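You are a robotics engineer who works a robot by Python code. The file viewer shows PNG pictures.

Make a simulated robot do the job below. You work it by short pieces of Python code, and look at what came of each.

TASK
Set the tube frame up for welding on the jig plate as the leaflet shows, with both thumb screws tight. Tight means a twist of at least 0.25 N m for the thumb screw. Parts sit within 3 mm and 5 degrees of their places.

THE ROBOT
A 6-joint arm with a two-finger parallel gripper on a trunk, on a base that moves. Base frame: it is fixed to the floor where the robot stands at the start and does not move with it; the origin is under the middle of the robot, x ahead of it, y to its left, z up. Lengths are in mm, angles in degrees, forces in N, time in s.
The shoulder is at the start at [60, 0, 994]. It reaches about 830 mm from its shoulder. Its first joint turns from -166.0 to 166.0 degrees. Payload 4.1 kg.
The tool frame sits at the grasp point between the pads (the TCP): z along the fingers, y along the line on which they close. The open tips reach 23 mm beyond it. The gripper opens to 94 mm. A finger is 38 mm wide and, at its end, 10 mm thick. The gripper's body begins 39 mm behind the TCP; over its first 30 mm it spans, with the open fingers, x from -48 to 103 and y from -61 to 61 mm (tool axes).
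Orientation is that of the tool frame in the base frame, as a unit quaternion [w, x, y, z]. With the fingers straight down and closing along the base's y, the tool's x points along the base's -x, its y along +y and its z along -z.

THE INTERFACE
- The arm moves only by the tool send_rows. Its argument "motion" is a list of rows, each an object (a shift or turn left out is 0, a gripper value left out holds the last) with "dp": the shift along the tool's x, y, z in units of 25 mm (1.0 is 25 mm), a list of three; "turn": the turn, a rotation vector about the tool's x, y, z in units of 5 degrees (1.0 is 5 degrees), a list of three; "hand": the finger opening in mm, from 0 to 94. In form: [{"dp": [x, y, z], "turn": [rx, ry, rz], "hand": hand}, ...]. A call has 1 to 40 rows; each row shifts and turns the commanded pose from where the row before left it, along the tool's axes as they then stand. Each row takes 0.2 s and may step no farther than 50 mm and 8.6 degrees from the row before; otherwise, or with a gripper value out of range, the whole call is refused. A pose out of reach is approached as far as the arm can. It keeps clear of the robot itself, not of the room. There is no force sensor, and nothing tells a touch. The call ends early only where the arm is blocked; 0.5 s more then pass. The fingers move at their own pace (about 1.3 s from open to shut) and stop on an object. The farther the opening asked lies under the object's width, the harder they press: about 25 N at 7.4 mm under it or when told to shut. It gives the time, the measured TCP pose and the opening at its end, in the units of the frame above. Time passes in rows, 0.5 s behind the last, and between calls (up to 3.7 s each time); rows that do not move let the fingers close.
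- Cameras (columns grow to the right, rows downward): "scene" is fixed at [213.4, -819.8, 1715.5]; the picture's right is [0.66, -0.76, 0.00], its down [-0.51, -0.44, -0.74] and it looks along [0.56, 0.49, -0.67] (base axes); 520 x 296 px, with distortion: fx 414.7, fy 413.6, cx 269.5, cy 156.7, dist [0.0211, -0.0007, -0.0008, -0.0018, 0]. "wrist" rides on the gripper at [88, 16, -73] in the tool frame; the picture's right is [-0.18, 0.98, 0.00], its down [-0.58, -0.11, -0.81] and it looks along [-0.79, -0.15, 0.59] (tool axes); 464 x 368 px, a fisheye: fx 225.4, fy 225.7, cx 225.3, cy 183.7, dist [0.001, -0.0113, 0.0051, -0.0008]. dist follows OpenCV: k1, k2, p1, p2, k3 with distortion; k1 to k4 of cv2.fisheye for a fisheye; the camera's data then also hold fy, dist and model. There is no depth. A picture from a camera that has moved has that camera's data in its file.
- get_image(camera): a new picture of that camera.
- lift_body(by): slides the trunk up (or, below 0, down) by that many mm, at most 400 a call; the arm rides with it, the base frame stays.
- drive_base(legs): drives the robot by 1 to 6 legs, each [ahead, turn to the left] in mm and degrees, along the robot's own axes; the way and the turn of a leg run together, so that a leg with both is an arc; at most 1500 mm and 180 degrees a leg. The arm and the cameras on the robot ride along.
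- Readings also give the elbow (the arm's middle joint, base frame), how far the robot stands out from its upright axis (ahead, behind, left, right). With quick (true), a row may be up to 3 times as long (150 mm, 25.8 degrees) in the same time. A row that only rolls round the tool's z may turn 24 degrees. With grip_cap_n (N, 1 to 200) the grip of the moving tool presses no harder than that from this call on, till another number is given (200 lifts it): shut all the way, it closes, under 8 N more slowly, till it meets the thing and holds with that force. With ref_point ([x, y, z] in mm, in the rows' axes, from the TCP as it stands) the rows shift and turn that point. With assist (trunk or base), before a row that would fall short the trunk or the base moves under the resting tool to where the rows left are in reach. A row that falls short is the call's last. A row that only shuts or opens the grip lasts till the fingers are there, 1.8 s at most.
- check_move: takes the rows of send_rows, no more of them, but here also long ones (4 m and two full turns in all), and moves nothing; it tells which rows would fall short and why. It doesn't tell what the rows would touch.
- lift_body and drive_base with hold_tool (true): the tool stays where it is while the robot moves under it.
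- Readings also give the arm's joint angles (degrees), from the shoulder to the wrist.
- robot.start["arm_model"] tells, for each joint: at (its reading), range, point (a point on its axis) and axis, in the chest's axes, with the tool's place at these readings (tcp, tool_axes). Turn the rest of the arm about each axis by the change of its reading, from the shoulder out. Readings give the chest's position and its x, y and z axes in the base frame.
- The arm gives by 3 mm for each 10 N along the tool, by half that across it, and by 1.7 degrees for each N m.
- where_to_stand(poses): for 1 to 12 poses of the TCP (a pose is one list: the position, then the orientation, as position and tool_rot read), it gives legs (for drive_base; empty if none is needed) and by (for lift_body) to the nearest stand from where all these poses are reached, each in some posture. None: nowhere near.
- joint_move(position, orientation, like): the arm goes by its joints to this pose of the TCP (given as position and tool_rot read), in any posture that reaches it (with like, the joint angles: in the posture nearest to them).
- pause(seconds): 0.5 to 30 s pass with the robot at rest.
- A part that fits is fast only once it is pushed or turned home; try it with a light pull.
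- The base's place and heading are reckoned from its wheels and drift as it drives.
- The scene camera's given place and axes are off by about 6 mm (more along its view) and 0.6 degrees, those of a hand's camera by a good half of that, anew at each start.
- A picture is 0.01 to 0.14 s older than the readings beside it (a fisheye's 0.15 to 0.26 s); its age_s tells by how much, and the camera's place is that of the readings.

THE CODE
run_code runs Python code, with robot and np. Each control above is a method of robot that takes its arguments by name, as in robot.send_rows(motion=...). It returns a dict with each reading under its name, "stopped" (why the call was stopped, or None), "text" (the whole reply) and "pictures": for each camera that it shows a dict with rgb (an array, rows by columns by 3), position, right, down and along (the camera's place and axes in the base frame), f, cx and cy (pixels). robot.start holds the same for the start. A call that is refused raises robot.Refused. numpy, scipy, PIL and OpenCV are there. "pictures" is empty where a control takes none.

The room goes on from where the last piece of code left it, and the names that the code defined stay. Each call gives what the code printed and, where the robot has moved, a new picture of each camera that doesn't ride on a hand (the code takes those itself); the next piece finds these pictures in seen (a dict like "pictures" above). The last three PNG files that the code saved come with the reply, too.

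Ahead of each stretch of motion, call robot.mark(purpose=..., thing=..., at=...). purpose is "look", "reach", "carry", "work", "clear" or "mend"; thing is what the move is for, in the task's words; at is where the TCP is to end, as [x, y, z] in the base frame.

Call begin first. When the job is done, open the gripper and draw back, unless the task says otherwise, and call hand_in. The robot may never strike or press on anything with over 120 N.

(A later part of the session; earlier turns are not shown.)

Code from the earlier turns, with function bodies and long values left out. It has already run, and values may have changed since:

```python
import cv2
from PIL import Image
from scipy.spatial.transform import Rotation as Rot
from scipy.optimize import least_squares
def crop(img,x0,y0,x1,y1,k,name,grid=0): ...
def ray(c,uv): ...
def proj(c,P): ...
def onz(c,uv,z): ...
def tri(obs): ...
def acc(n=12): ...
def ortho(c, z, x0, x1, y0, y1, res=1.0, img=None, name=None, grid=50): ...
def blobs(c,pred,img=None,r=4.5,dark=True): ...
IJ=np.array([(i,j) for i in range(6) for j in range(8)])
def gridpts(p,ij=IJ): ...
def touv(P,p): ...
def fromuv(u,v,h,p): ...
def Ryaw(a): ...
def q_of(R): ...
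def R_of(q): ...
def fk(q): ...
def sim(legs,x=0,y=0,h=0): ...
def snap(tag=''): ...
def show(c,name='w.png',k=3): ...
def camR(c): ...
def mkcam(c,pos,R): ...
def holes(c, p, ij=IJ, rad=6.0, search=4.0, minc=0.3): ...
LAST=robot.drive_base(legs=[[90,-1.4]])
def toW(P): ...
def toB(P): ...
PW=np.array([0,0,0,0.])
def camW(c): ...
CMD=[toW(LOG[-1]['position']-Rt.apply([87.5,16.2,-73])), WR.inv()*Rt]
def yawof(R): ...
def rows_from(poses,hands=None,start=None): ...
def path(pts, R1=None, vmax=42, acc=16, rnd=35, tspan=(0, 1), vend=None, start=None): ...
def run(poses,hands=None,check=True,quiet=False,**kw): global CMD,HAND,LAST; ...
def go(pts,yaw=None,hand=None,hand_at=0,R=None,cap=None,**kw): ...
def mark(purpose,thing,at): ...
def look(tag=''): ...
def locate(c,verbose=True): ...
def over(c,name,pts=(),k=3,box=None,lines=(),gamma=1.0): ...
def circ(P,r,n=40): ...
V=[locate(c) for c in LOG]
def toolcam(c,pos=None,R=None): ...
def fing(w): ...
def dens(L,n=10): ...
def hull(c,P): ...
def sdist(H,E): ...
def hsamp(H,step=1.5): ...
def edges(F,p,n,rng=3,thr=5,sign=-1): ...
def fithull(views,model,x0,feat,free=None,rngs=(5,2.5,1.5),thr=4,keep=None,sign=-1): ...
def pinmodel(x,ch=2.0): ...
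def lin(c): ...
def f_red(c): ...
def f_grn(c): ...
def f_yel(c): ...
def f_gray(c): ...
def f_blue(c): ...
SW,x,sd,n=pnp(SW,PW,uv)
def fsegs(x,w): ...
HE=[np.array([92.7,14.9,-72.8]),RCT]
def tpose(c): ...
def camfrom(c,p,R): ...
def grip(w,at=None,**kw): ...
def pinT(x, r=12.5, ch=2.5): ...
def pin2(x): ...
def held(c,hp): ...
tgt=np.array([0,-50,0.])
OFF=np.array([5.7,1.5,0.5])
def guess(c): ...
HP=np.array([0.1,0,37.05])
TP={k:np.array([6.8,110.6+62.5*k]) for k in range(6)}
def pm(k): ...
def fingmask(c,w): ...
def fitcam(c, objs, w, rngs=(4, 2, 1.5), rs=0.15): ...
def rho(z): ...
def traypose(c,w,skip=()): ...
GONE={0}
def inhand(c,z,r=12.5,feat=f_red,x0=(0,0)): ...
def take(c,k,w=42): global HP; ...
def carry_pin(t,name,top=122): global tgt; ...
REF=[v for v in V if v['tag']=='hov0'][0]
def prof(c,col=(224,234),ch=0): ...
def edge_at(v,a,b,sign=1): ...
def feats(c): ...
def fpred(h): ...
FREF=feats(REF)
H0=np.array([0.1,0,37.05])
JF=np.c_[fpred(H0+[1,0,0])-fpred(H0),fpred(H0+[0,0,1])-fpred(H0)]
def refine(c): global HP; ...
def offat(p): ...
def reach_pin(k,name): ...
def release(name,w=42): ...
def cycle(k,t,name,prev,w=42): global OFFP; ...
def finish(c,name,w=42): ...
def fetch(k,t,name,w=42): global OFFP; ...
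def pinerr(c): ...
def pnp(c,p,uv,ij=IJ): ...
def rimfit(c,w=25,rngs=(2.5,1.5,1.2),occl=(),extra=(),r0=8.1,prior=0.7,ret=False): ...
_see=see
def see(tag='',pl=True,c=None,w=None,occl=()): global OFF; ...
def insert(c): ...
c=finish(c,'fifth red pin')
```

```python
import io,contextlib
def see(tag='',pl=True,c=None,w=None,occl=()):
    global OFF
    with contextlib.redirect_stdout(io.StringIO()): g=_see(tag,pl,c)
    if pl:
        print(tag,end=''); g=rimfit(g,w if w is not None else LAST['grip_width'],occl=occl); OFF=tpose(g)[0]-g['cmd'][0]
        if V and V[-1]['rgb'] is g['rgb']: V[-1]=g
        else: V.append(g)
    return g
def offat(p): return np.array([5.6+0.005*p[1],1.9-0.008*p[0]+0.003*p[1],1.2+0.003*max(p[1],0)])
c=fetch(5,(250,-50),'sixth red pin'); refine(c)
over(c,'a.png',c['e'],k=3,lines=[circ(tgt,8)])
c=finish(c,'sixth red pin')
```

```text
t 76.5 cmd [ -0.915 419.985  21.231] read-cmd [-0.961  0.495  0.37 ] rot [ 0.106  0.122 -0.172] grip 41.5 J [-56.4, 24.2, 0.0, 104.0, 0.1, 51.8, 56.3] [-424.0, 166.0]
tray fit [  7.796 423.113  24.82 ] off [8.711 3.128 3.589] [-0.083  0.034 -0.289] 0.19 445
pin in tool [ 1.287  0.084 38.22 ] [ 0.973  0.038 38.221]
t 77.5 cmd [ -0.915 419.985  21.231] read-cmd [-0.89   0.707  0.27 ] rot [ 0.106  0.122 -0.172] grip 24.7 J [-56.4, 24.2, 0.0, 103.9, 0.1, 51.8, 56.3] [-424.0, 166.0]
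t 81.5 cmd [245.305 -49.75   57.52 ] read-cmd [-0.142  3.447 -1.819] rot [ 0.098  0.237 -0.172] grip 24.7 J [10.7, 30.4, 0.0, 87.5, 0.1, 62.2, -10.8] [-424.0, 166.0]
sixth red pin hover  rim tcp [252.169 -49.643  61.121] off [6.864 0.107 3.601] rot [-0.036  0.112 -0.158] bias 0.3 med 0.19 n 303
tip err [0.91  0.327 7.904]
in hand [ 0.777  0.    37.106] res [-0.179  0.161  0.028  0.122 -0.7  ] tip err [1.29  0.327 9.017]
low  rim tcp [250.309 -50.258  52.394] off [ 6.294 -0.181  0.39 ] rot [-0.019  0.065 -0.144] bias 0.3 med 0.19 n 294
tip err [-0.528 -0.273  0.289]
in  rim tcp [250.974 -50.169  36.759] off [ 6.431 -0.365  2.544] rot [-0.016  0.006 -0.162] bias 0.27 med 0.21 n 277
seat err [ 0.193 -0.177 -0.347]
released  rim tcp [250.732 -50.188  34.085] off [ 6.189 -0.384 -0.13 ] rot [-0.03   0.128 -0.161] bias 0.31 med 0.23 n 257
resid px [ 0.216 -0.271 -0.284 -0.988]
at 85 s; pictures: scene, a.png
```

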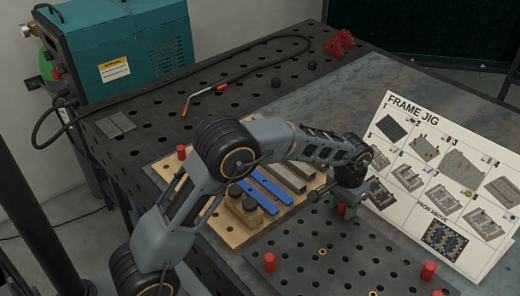

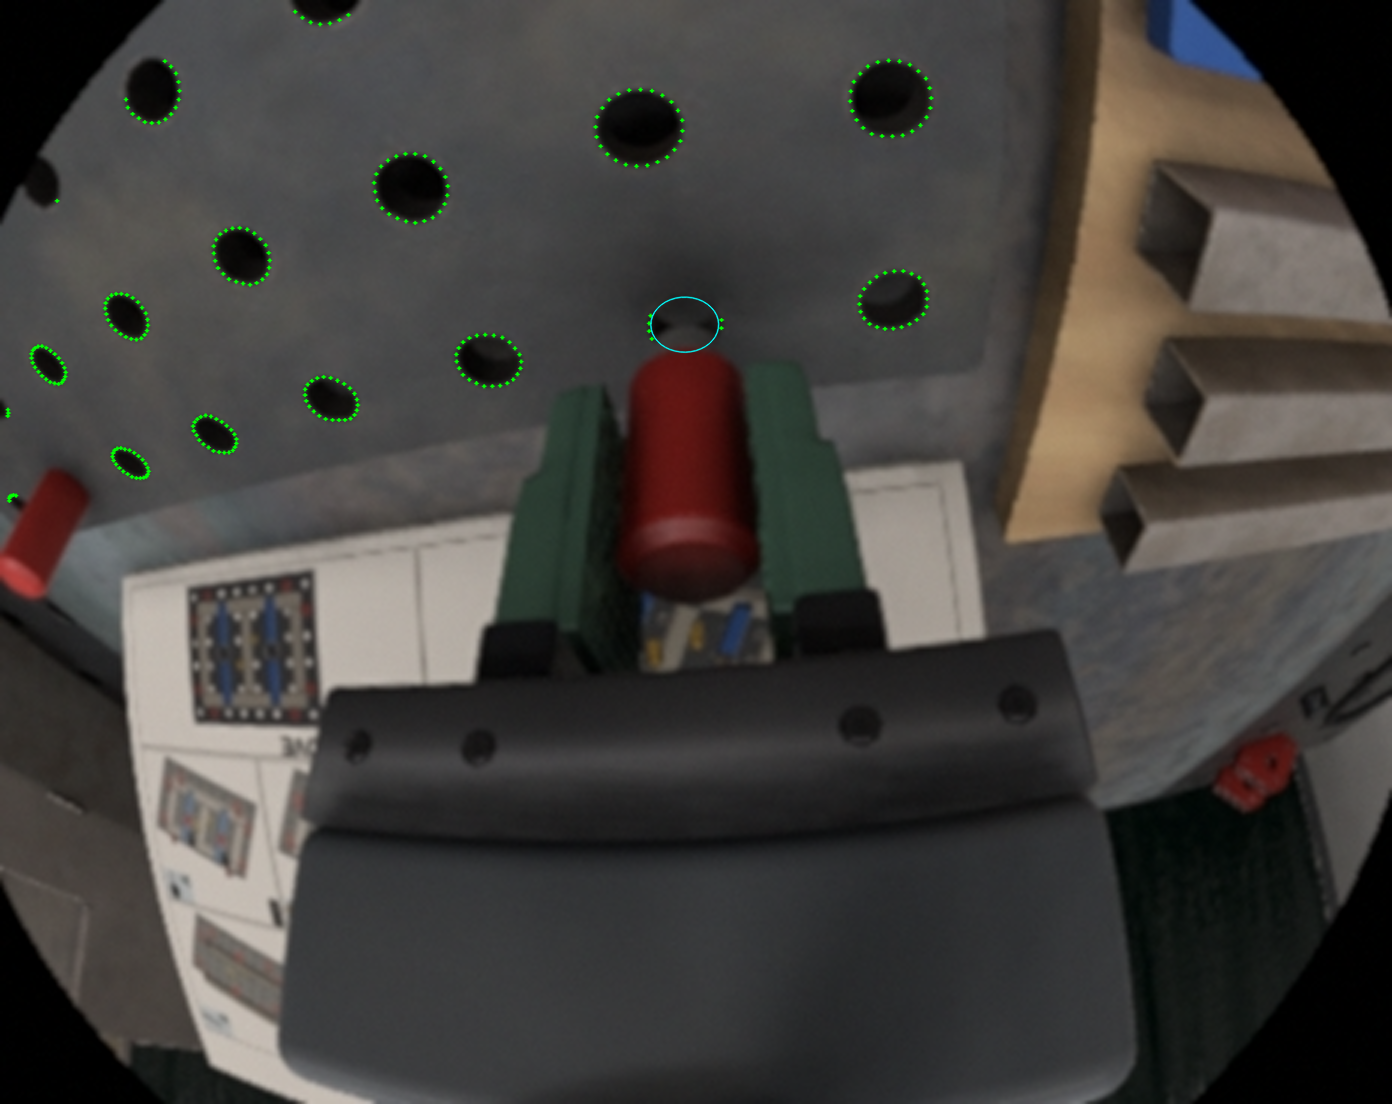

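```python
v=[v for v in V if v['tag']=='sixth red pin hover'][0]
# leaflet's top view, rectified
a_=np.array([347.8,-320.3,-20.4]); up=np.array([377.4,-321.1,41.8])-a_
S,T=np.meshgrid(np.linspace(105,-10,1150),np.linspace(1.1,-0.1,840))
Q=a_+S[...,None]*np.array([0,1,0])+T[...,None]*up
uv=proj(v,Q.reshape(-1,3)).astype(np.float32)
Image.fromarray(cv2.remap((255*(v['rgb']/255.)**0.75).astype(np.uint8),uv[:,0].reshape(S.shape),uv[:,1].reshape(S.shape),cv2.INTER_CUBIC)).save('b.png')
c=fetch(7,(200,0),'seventh red pin'); refine(c)
over(c,'a.png',c['e'],k=3,lines=[circ(tgt,8)])
c=finish(c,'seventh red pin')
```

```text
t 88.6 cmd [ 55.084 420.433  21.231] read-cmd [-0.222  1.646 -0.63 ] rot [-0.008  0.114 -0.172] grip 41.7 J [-51.0, 29.7, 0.0, 95.3, 0.1, 54.9, 50.9] [-424.0, 166.0]
tray fit [ 63.968 423.955  25.405] off [8.883 3.522 4.175] [-0.125  0.077 -0.222] 0.23 598
pin in tool [ 1.452 -0.854 38.805] [ 1.113 -0.775 38.809]
t 89.6 cmd [ 55.084 419.718  21.231] read-cmd [ 0.513  2.163 -1.73 ] rot [ 0.106  0.122 -0.172] grip 24.6 J [-50.9, 29.8, 0.0, 95.3, 0.1, 54.9, 50.8] [-424.0, 166.0]
t 93.2 cmd [195.207  -0.3    58.105] read-cmd [ 0.04   1.748 -0.705] rot [ 0.106  0.122 -0.172] grip 24.6 J [5.8, 20.8, 0.0, 102.1, 0.1, 57.1, -5.8] [-424.0, 166.0]
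seventh red pin hover  rim tcp [201.732   0.204  61.057] off [6.524 0.504 2.952] rot [ 0.04   0.076 -0.093] bias 0.15 med 0.14 n 374
tip err [0.353 0.243 7.254]
in hand [ 1.751  0.    35.672] res [ 0.198  0.025 -0.057  0.089 -0.336] tip err [-0.087  0.242 10.388]
low  rim tcp [202.838  -0.637  52.399] off [ 7.544 -0.095  1.181] rot [ 0.025  0.138 -0.122] bias 0.15 med 0.16 n 352
tip err [ 0.965 -0.611  1.731]
in  rim tcp [201.568   0.2    36.121] off [7.239 0.131 4.135] rot [ 0.047  0.098 -0.131] bias 0.16 med 0.15 n 333
seat err [-0.244  0.234  0.452]
released  rim tcp [201.624   0.261  32.593] off [7.295 0.192 0.606] rot [ 0.075  0.198 -0.112] bias 0.14 med 0.15 n 311
resid px [0.502 0.548 0.634 1.882]
at 96 s; pictures: scene, b.png, a.png
```

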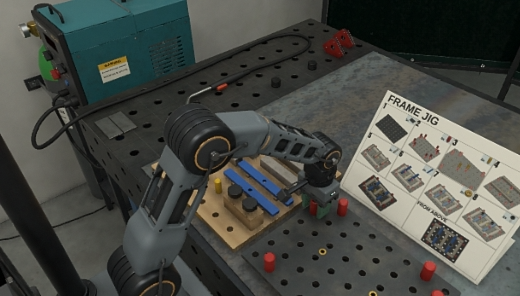

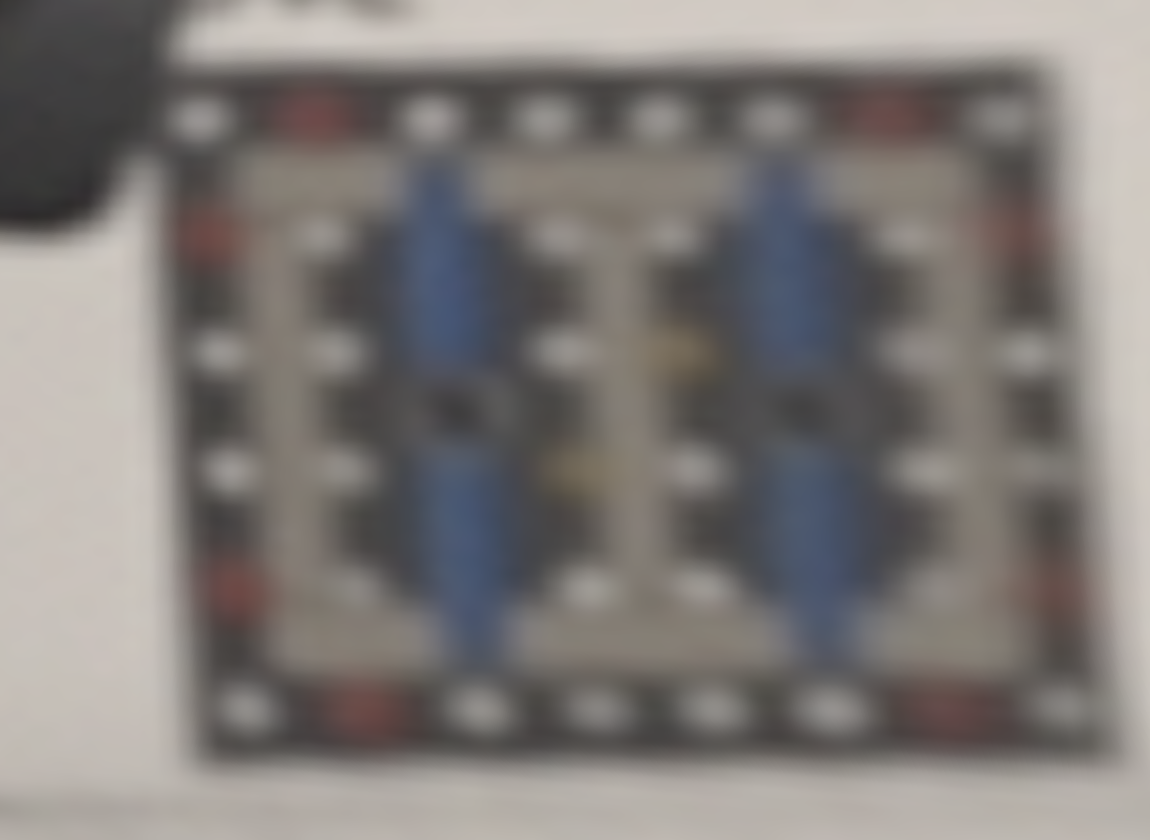

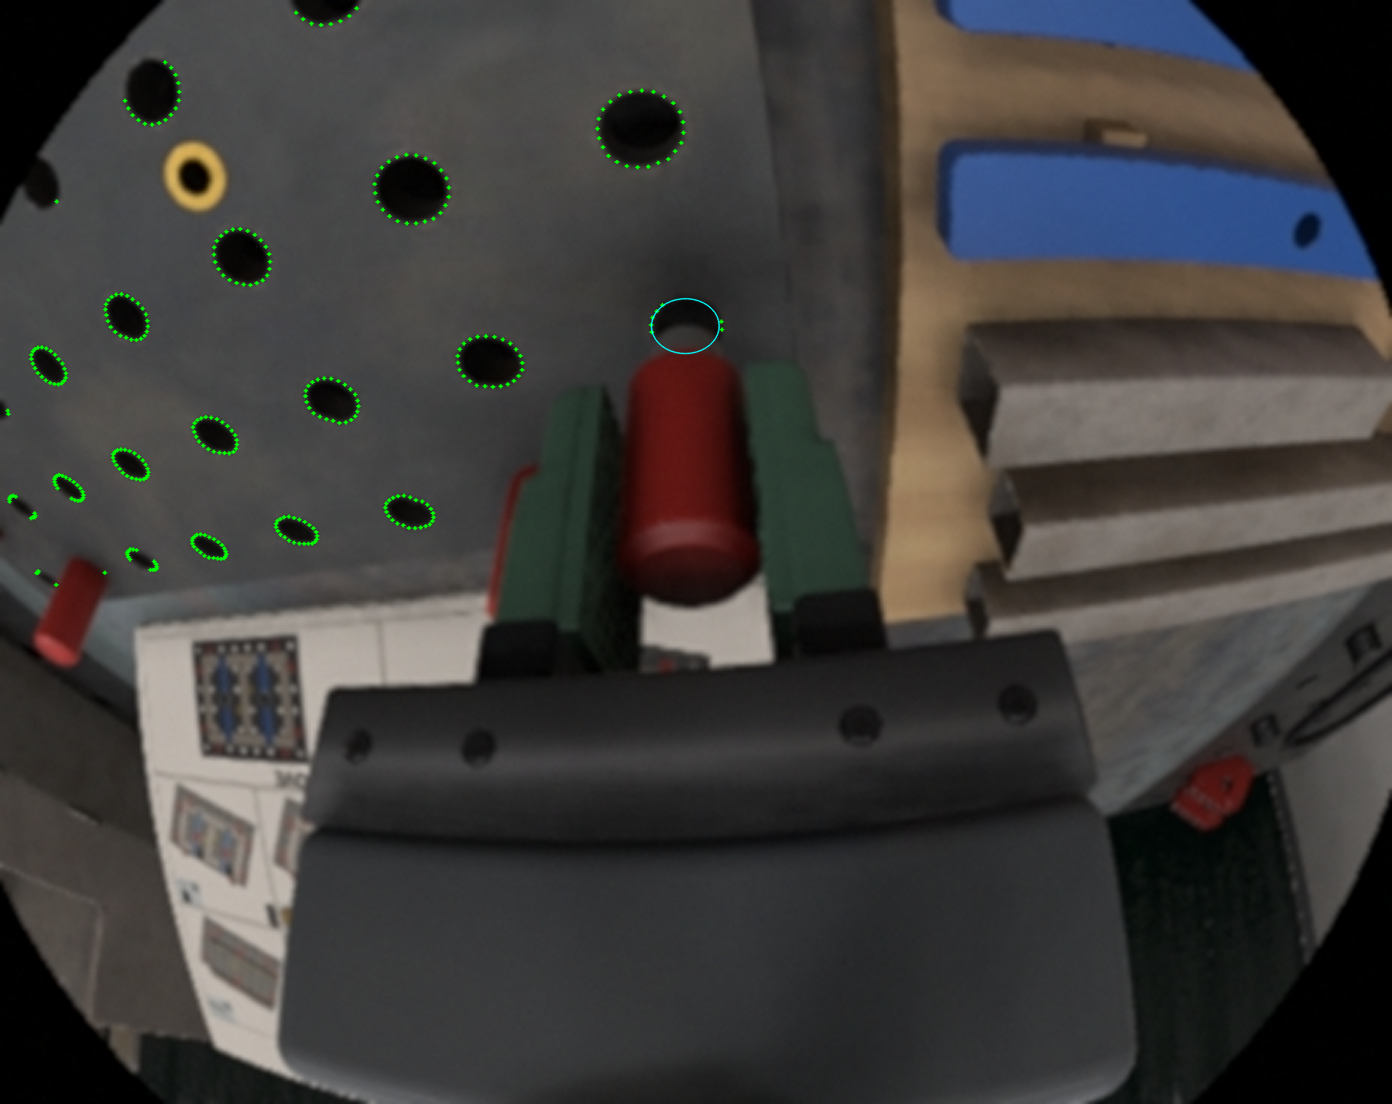

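```python
def offat(p): return np.array([6.0+0.005*p[1]+0.003*p[0],1.9-0.008*p[0]+0.003*p[1],1.2+0.002*max(p[1],0)])
c=fetch(6,(50,0),'eighth red pin'); refine(c)
over(c,'a.png',c['e'],k=3,lines=[circ(tgt,8)])
c=finish(c,'eighth red pin')
```

```text
t 99.5 cmd [ 54.809 358.121  21.779] read-cmd [ 1.679  2.779 -0.378] rot [-0.008  0.114 -0.172] grip 41.5 J [-45.9, 22.6, 0.0, 106.4, 0.1, 51.0, 45.8] [-424.0, 166.0]
tray fit [ 64.267 362.695  24.956] off [9.458 4.574 3.178] [-0.079  0.097 -0.184] 0.23 652
pin in tool [ 1.619 -2.052 38.356] [ 1.395 -2.047 38.362]
t 100.6 cmd [ 54.809 356.171  21.779] read-cmd [ 1.366  2.664 -0.378] rot [-0.008  0.114 -0.172] grip 24.8 J [-45.6, 22.4, 0.0, 106.8, 0.0, 50.8, 45.6] [-424.0, 166.0]
t 103.9 cmd [44.882 -1.5   57.656] read-cmd [ 1.109  2.037 -0.956] rot [-0.008  0.114 -0.172] grip 24.8 J [8.9, -3.4, 0.0, 133.3, 0.1, 50.1, -8.9] [-424.0, 166.0]
eighth red pin hover  rim tcp [52.901 -0.071 59.364] off [8.019 1.429 1.707] rot [-0.029  0.08  -0.099] bias 0.11 med 0.11 n 460
tip err [ 1.295 -0.095  6.01 ]
in hand [ 1.636  0.    36.91 ] res [ 0.11   0.012  0.139 -0.066 -0.266] tip err [ 1.193 -0.094  7.456]
in  rim tcp [51.493 -0.01  37.325] off [7.804 1.396 4.624] rot [ 0.071  0.025 -0.107] bias 0.07 med 0.11 n 395
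seat err [-0.159  0.039  0.415]
released  rim tcp [51.478  0.107 32.756] off [7.789 1.514 0.056] rot [-0.     0.027 -0.124] bias 0.08 med 0.11 n 363
resid px [0.435 0.629 0.465 0.612]
at 106 s; pictures: scene, a.png
```

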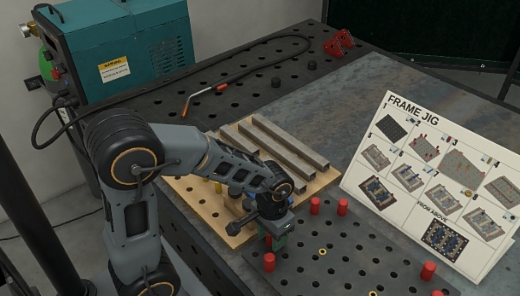

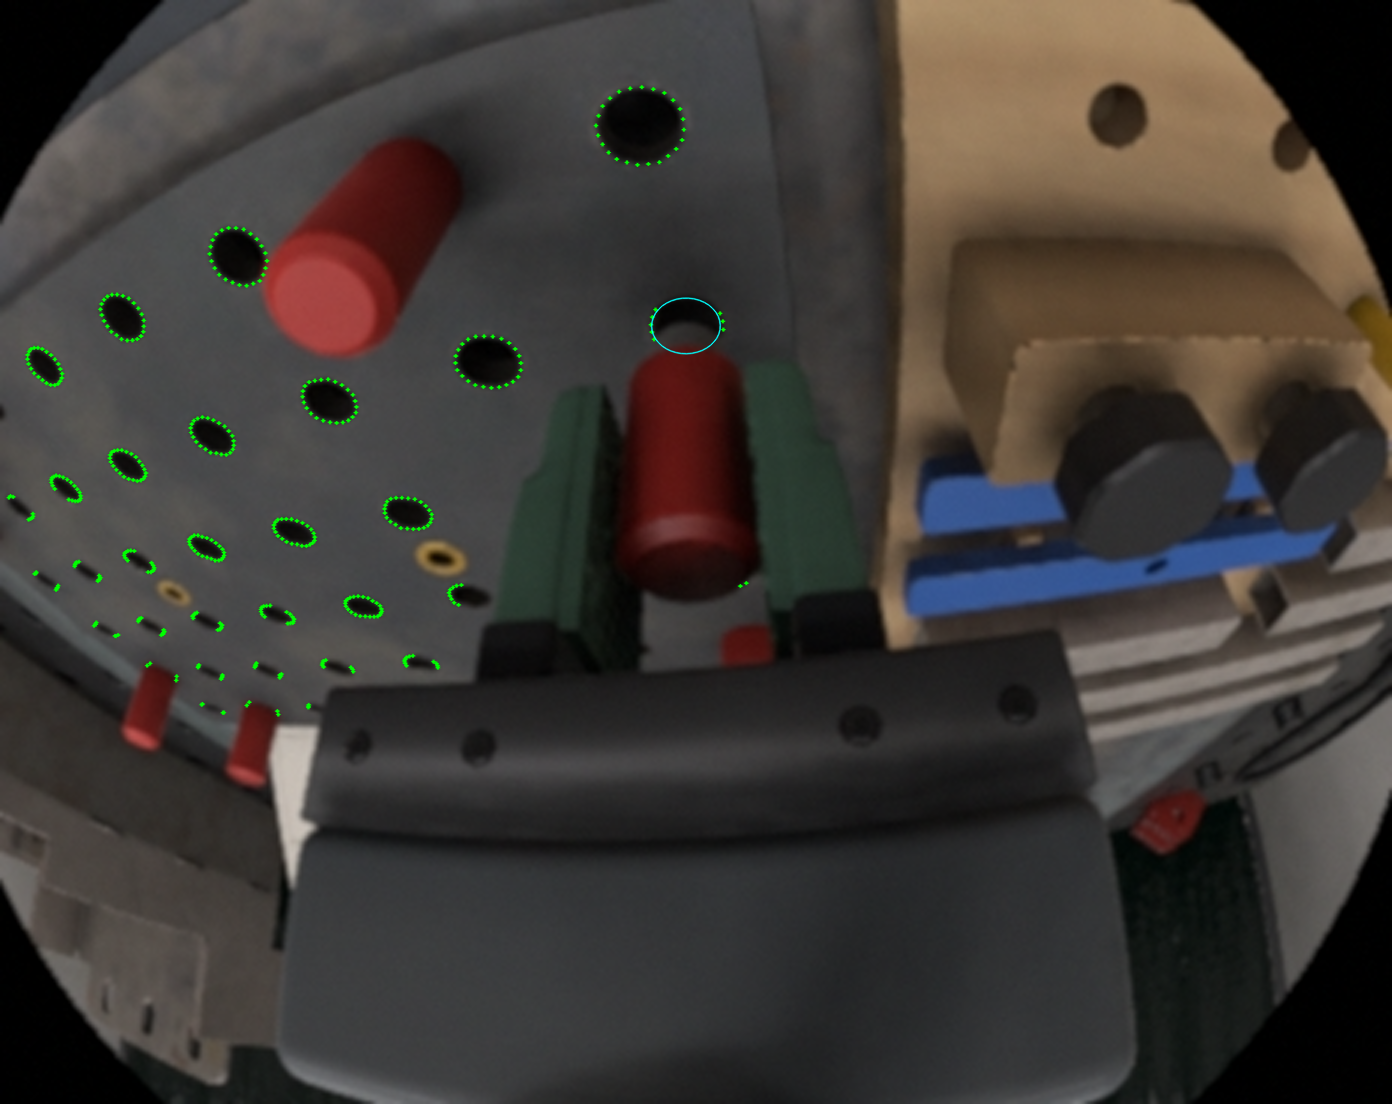

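```python
DR=np.array([1.7,0.3,0.])
_off0=offat
def offat(p): return _off0(p)+DR
def reach_pin(k,name,z=25):
    P=np.array([*TP[k],z]); mark('reach',name,P)
    a=CMD[0].copy(); a[2]=110; b=P-offat(P); b2=b.copy(); b2[2]=110
    go([a,b2,b],vmax=46,acc=17,vend=11,rnd=40)
    return see(name,pl=False)
def takey(c,k):
    global HP
    g=traypose(c,42); p,R=tpose(g); xg=R.inv().apply(np.array([*TP[k],-13.4])-p); print(xg,inhand(c,xg[2],10,f_yel))
    grip(0,at=CMD[0]+[0,xg[1],0] if abs(xg[1])>0.6 else None)
    c=see('gripped',pl=False); g=traypose(c,20,skip=(k,)); p,R=tpose(g); xg=R.inv().apply(np.array([*TP[k],-13.4])-p); x=inhand(c,xg[2],10,f_yel); print(xg,x)
    HP=np.array([(xg[0]+x[0])/2,0,xg[2]]); GONE.add(k); return g
c=reach_pin(9,'first yellow pin'); g=takey(c,9); GY=[g]; show(g,'b.png')
OFFP=offat((150,-200))
c=carry_pin((150,-200),'first yellow pin'); print(feats(c)[0]-FREF[0], (JF@(HP-H0)[[0,2]])[0])
over(c,'a.png',k=8,box=(170,80,290,215),gamma=0.7,lines=[circ(tgt,8),circ(held(c,HP+[0,0,15]),7.5),circ(held(c,HP),10),circ(held(c,HP-[0,0,45]),8)]);
```

```text
t 109.1 cmd [ 53.421 295.508  23.204] read-cmd [-0.161  2.108 -2.303] rot [-0.008  0.114 -0.172] grip 41.7 J [-39.8, 16.0, 0.0, 116.2, 0.0, 47.8, 39.8] [-424.0, 166.0]
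tray fit [ 62.148 300.617  25.216] off [8.727 5.109 2.013] [-0.074  0.143 -0.135] 0.22 567
[-0.754 -2.465 38.618] [-1.639 -2.59  38.618]
t 110.2 cmd [ 53.421 293.043  23.204] read-cmd [ 0.63   3.271 -2.003] rot [ 0.106  0.122 -0.172] grip 18.5 J [-39.4, 15.7, 0.0, 116.7, 0.1, 47.6, 39.4] [-424.0, 166.0]
tray fit [ 61.724 297.47   23.932] off [8.303 4.427 0.728] [-0.005  0.114 -0.117] 0.18 467
[-1.149  0.635 37.33 ] [-5.513 -0.995 37.33 ]
t 114.0 cmd [ 139.519 -200.4     56.13 ] read-cmd [ 0.785  2.837 -2.429] rot [ 0.106  0.122 -0.172] grip 18.5 J [32.1, 23.3, 0.0, 98.9, 0.0, 57.8, -32.1] [-424.0, 166.0]
first yellow pin hover  rim tcp [ 145.958 -199.608   57.632] off [6.439 0.792 1.502] rot [-0.008  0.02  -0.148] bias 0.16 med 0.17 n 542
tip err [-0.729  0.376  5.301]
1.485712750614212 3.9027261769314974
at 114 s; pictures: scene, b.png, a.png
```

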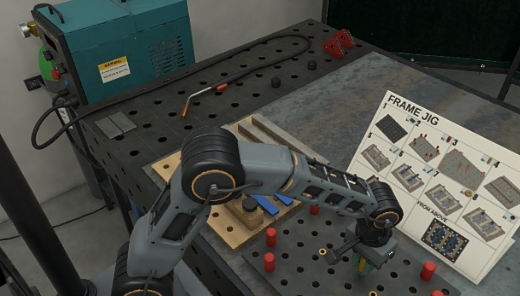

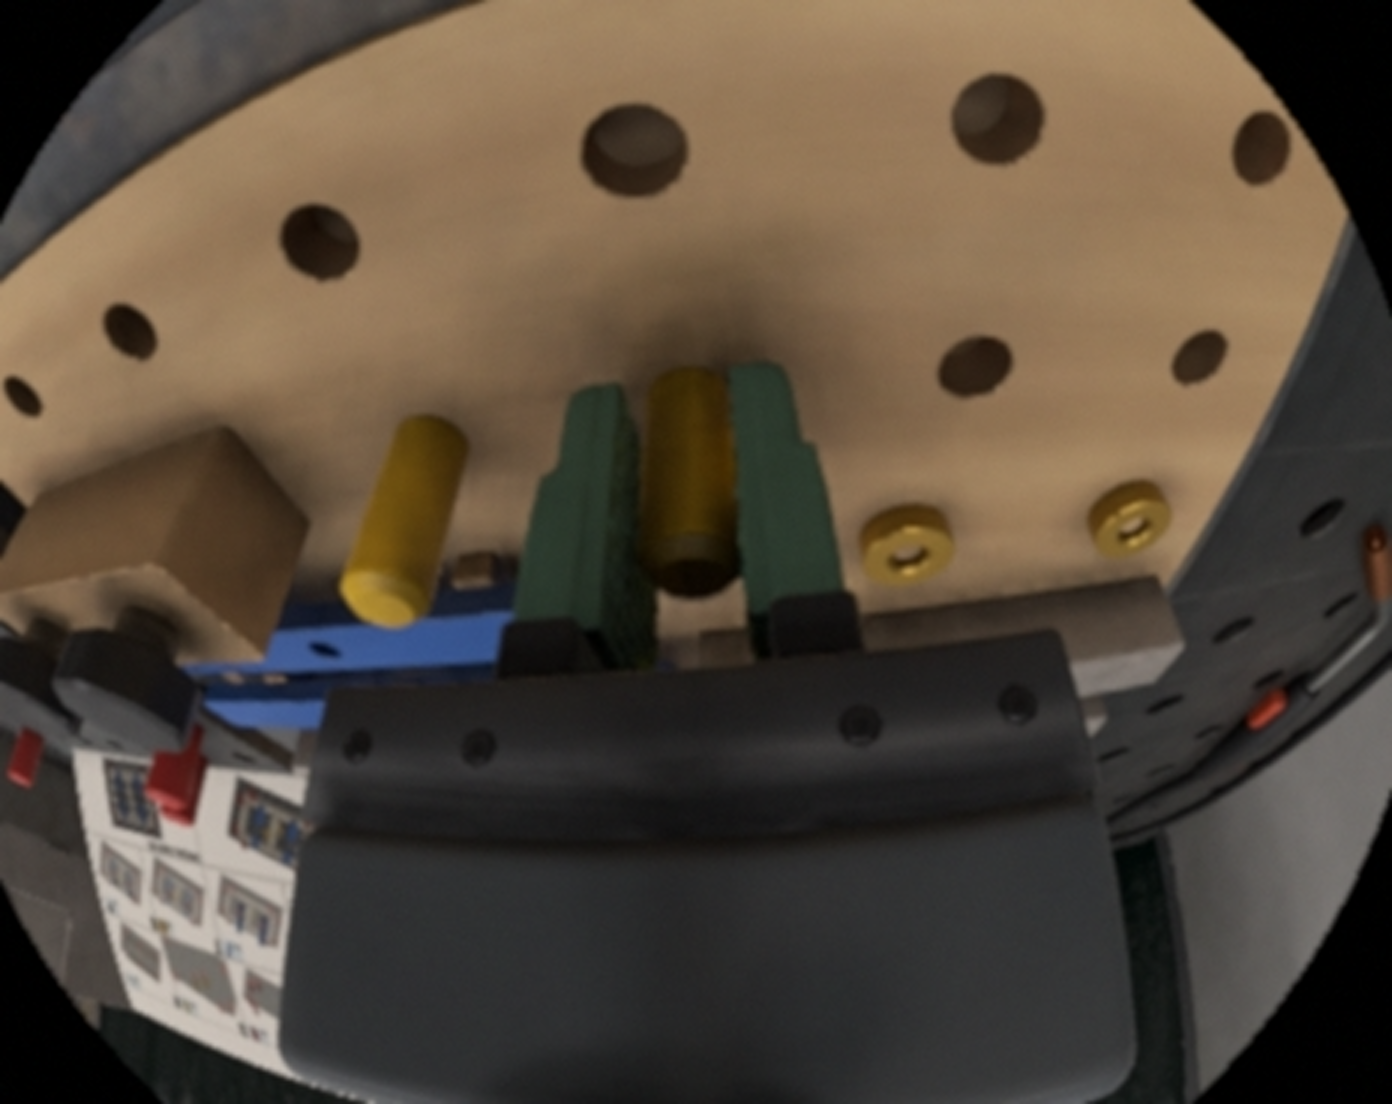

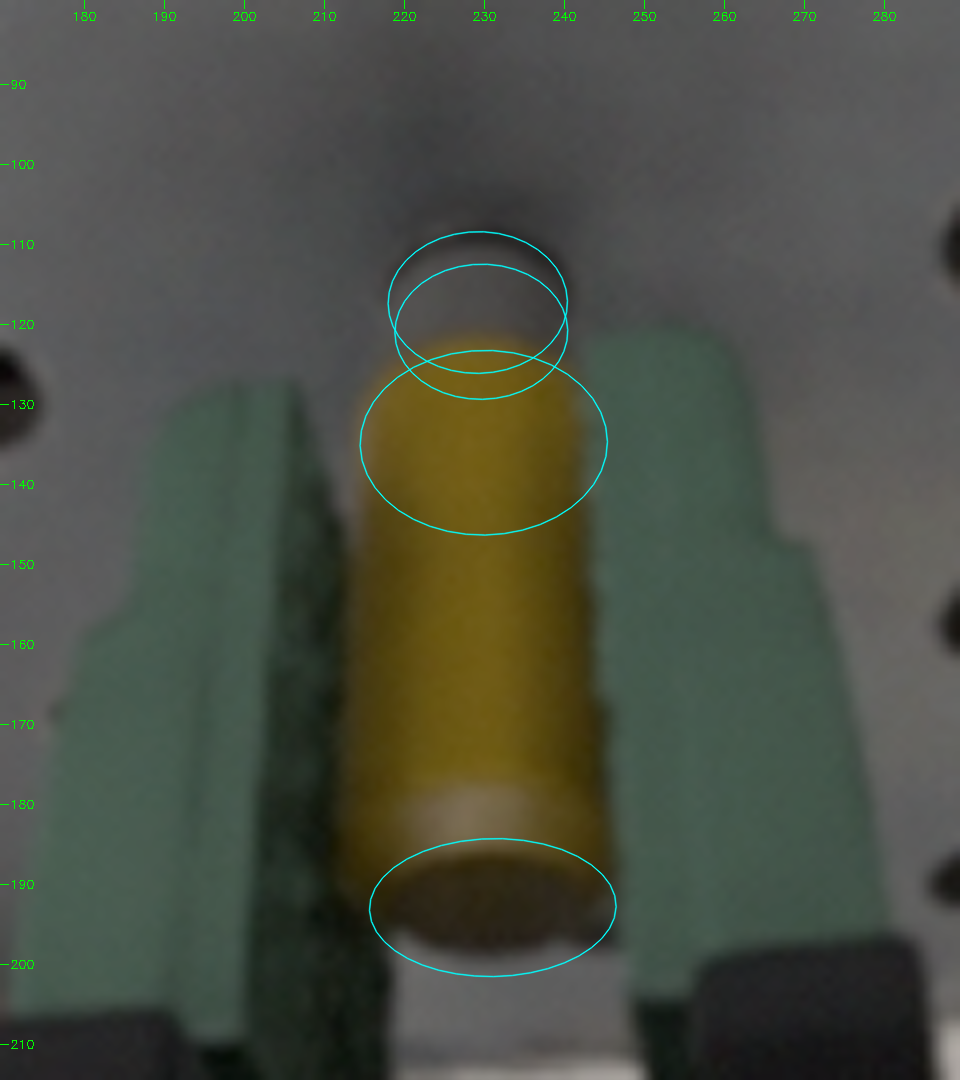

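```python
HP=np.array([-1.25,0,37.3]); print(held(c,HP+[0,0,15])-tgt)
c,e=insert(c)
assert abs(e[2])<2.5
release('first yellow pin',38); c=see('released')
over(c,'a.png',k=6,box=(170,80,290,215),gamma=0.7,lines=[circ(tgt,9.5),circ(tgt+[0,0,45],7)])
def takey(c,k):
    global HP
    g=traypose(c,38,skip=(k,)); p,R=tpose(g); xg=R.inv().apply(np.array([*TP[k],-13.4])-p); print(xg)
    grip(0,at=CMD[0]+[0,xg[1]*0.8,0] if abs(xg[1])>0.7 else None)
    c=see('gripped',pl=False); g=traypose(c,20,skip=(k,)); p,R=tpose(g); xg=R.inv().apply(np.array([*TP[k],-13.4])-p); print(xg)
    HP=np.array([xg[0],0,xg[2]]); GONE.add(k); return g
DR=np.array([1.2,1.2,0])
c=reach_pin(8,'second yellow pin',27); g=takey(c,8); GY.append(g); show(g,'b.png')
OFFP=offat((100,-150))-[0,1,0]
c=carry_pin((100,-150),'second yellow pin'); print(feats(c)[0]-FREF[0], (JF@(HP-H0)[[0,2]])[0])
```

```text
[-2.81   0.381  5.332]
in  rim tcp [ 148.798 -200.199   37.395] off [6.469 0.583 4.097] rot [ 0.036 -0.104 -0.156] bias 0.17 med 0.16 n 504
seat err [ 0.116 -0.179  0.098]
released  rim tcp [ 148.51  -200.16    34.085] off [6.18  0.622 0.787] rot [-0.045 -0.031 -0.183] bias 0.19 med 0.18 n 466
t 119.7 cmd [ 54.234 232.296  25.329] read-cmd [-0.028  2.528 -0.828] rot [-0.    -0.    -0.172] grip 38.2 J [-31.9, 10.0, 0.0, 124.0, 0.0, 46.0, 31.9] [-424.0, 166.0]
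tray fit [ 61.696 235.867  26.872] off [7.462 3.572 1.543] [-0.085  0.146 -0.089] 0.15 321
[-1.207 -0.206 40.27 ]
t 120.6 cmd [ 54.234 232.296  25.329] read-cmd [-0.127  2.514 -0.828] rot [-0.    -0.    -0.172] grip 18.2 J [-31.9, 10.0, 0.0, 124.0, 0.0, 46.0, 31.9] [-424.0, 166.0]
tray fit [ 61.912 236.221  26.486] off [7.679 3.926 1.157] [-0.058  0.12  -0.095] 0.11 322
[-0.972 -0.58  39.885]
t 124.1 cmd [  92.278 -150.85    58.685] read-cmd [ 1.562  3.044 -1.784] rot [-0.    -0.    -0.172] grip 18.2 J [29.5, 12.2, 0.0, 114.3, 0.0, 53.4, -29.5] [-424.0, 166.0]
second yellow pin hover  rim tcp [  98.827 -148.582   58.278] off [ 6.549  2.268 -0.407] rot [-0.05   0.013 -0.134] bias 0.14 med 0.16 n 601
tip err [-0.214  1.368  3.393]
-1.4040074538458356 -1.0909745646042972
at 124 s; pictures: scene, a.png, b.png
```

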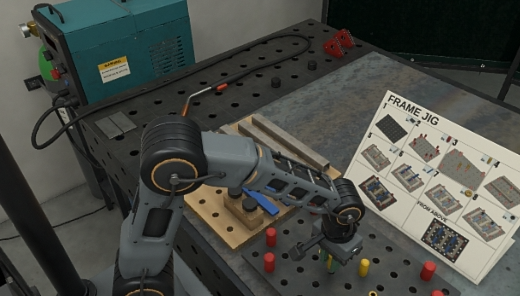

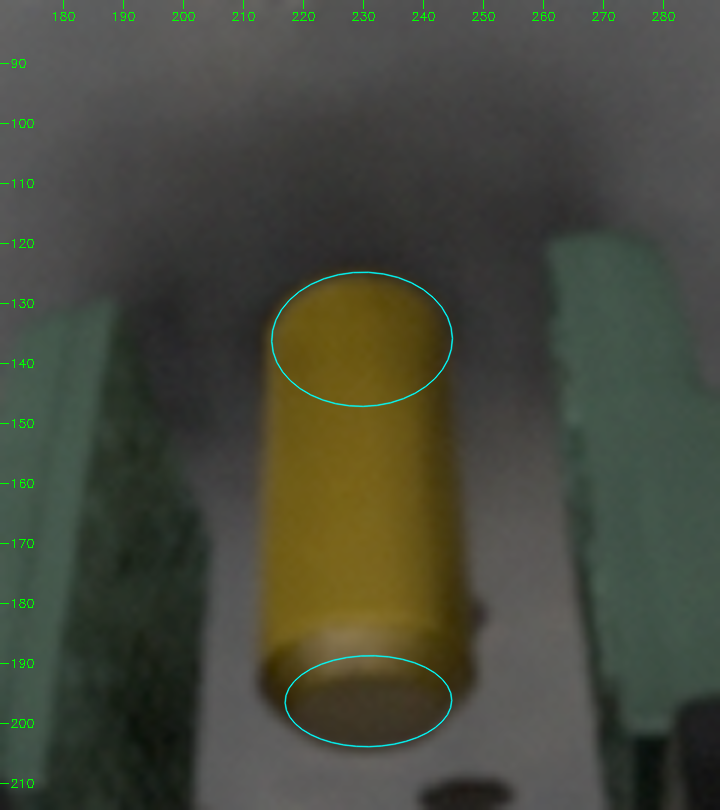

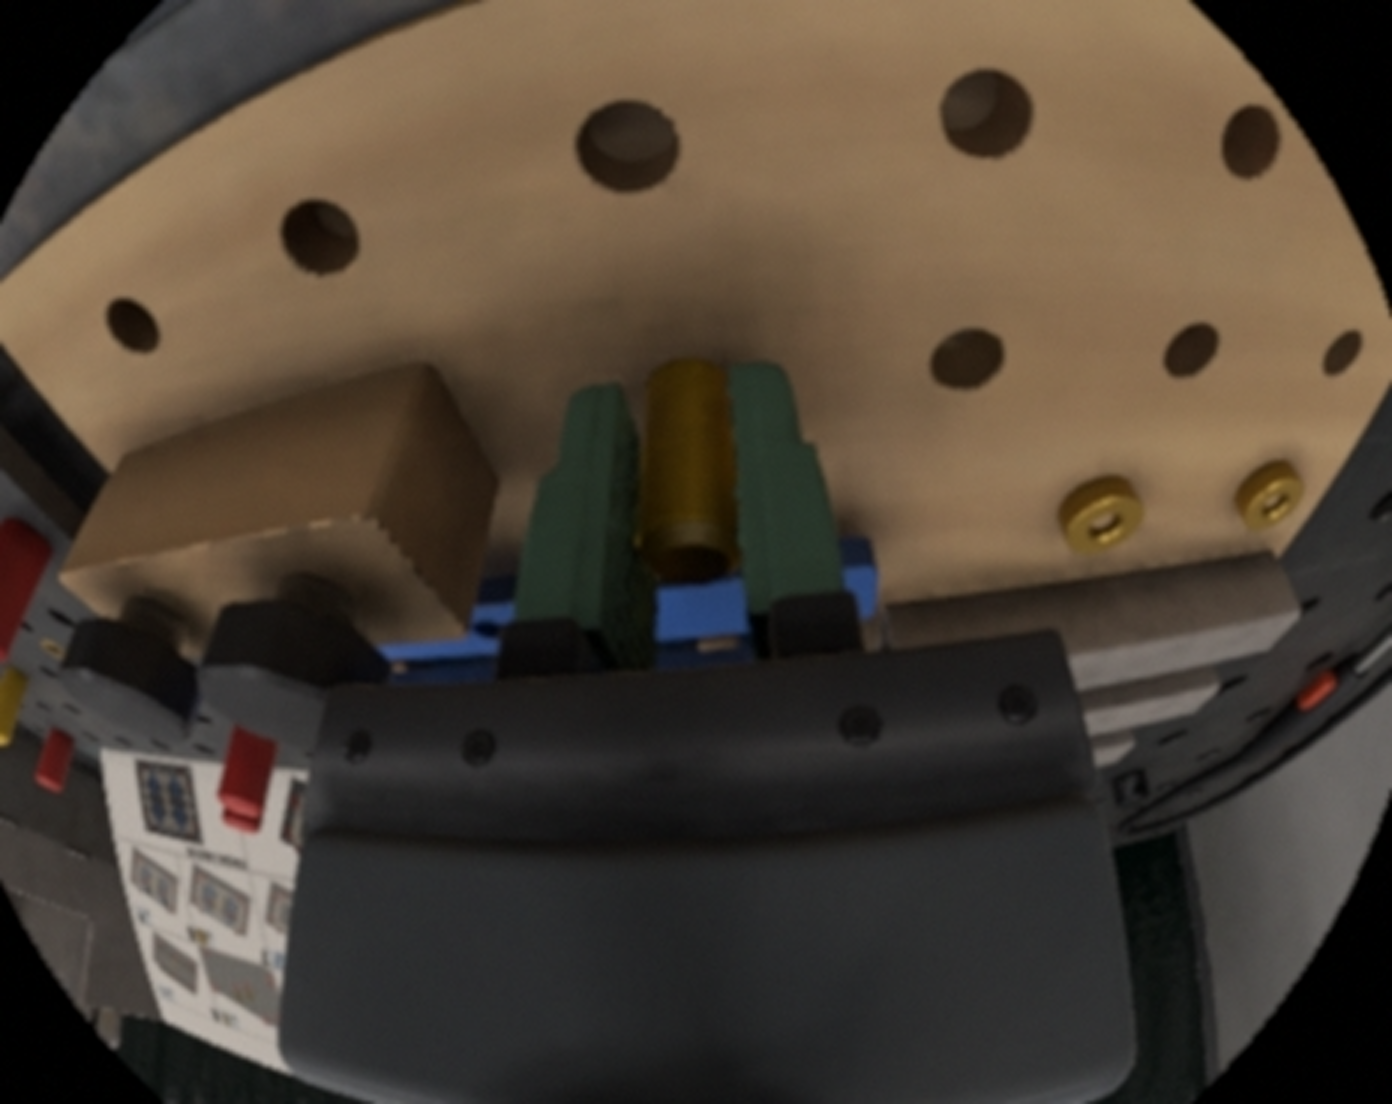

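```python
HP[0]+=0.1
c,e=insert(c); assert abs(e[2])<2.5
release('second yellow pin',44); c=see('released')
print([ (i,v['tag']) for i,v in enumerate(V)])
def box(x):
    X,Y,a,L,W,z0,z1=x[:7]; R=Rot.from_euler('z',a,degrees=True)
    P=np.array([(sx*W/2,t*L/2,z) for sx in(-1,1) for t in np.linspace(-1,1,15) for z in(z0,z1)])
    return R.apply(P)+[X,Y,0]
def boxlines(x):
    X,Y,a,L,W,z0,z1=x[:7]; R=Rot.from_euler('z',a,degrees=True); C=[(-1,-1),(1,-1),(1,1),(-1,1),(-1,-1)]; out=[]
    for z in(z0,z1): out.append(dens(R.apply([(sx*W/2,sy*L/2,z) for sx,sy in C])+[X,Y,0],12))
    for sx,sy in C[:4]: out.append(R.apply([(sx*W/2,sy*L/2,z) for z in(z0,z1)])+[X,Y,0])
    return out
ortho(SW,11,80,400,30,470,0.35,name='a.png',grid=20);
ortho(V[1],11,80,400,30,470,0.35,name='b.png',grid=20);
v7=[v for v in V if v['tag']=='seventh red pin hover'][0]; v6=[v for v in V if v['tag']=='sixth red pin hover'][0]
ortho(v7,11,80,400,30,470,0.35,name='c.png',grid=20);
```

```text
in  rim tcp [  98.946 -150.204   41.48 ] off [6.355 2.015 3.688] rot [ 0.089 -0.184 -0.159] bias 0.15 med 0.17 n 576
seat err [-0.053 -0.145  1.598]
released  rim tcp [  98.654 -151.053   37.499] off [ 6.062  1.166 -0.293] rot [-0.021 -0.061 -0.193] bias 0.14 med 0.16 n 525
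[(0, 'drive2'), (1, 'A'), (2, 'B'), (3, 'pin0'), (4, 'grip0'), (5, 'lift0'), (6, 'hov0'), (7, 'in0'), (8, 'pull0'), (9, 'press0'), (10, 'pull0b'), (11, 'second red pin'), (12, 'second red pin hover'), (13, 'in'), (14, 'third red pin hover'), (15, 'again'), (16, 'in'), (17, 'rel2'), (18, 'fourth red pin hover'), (19, 'in'), (20, 'released'), (21, 'fifth red pin hover'), (22, 'again'), (23, 'low'), (24, 'in'), (25, 'released'), (26, 'sixth red pin hover'), (27, 'low'), (28, 'in'), (29, 'released'), (30, 'seventh red pin hover'), (31, 'low'), (32, 'in'), (33, 'released'), (34, 'eighth red pin hover'), (35, 'in'), (36, 'released'), (37, 'first yellow pin hover'), (38, 'in'), (39, 'released'), (40, 'second yellow pin hover'), (41, 'in'), (42, 'released')]
at 127 s; pictures: scene, a.png, b.png, c.png
```

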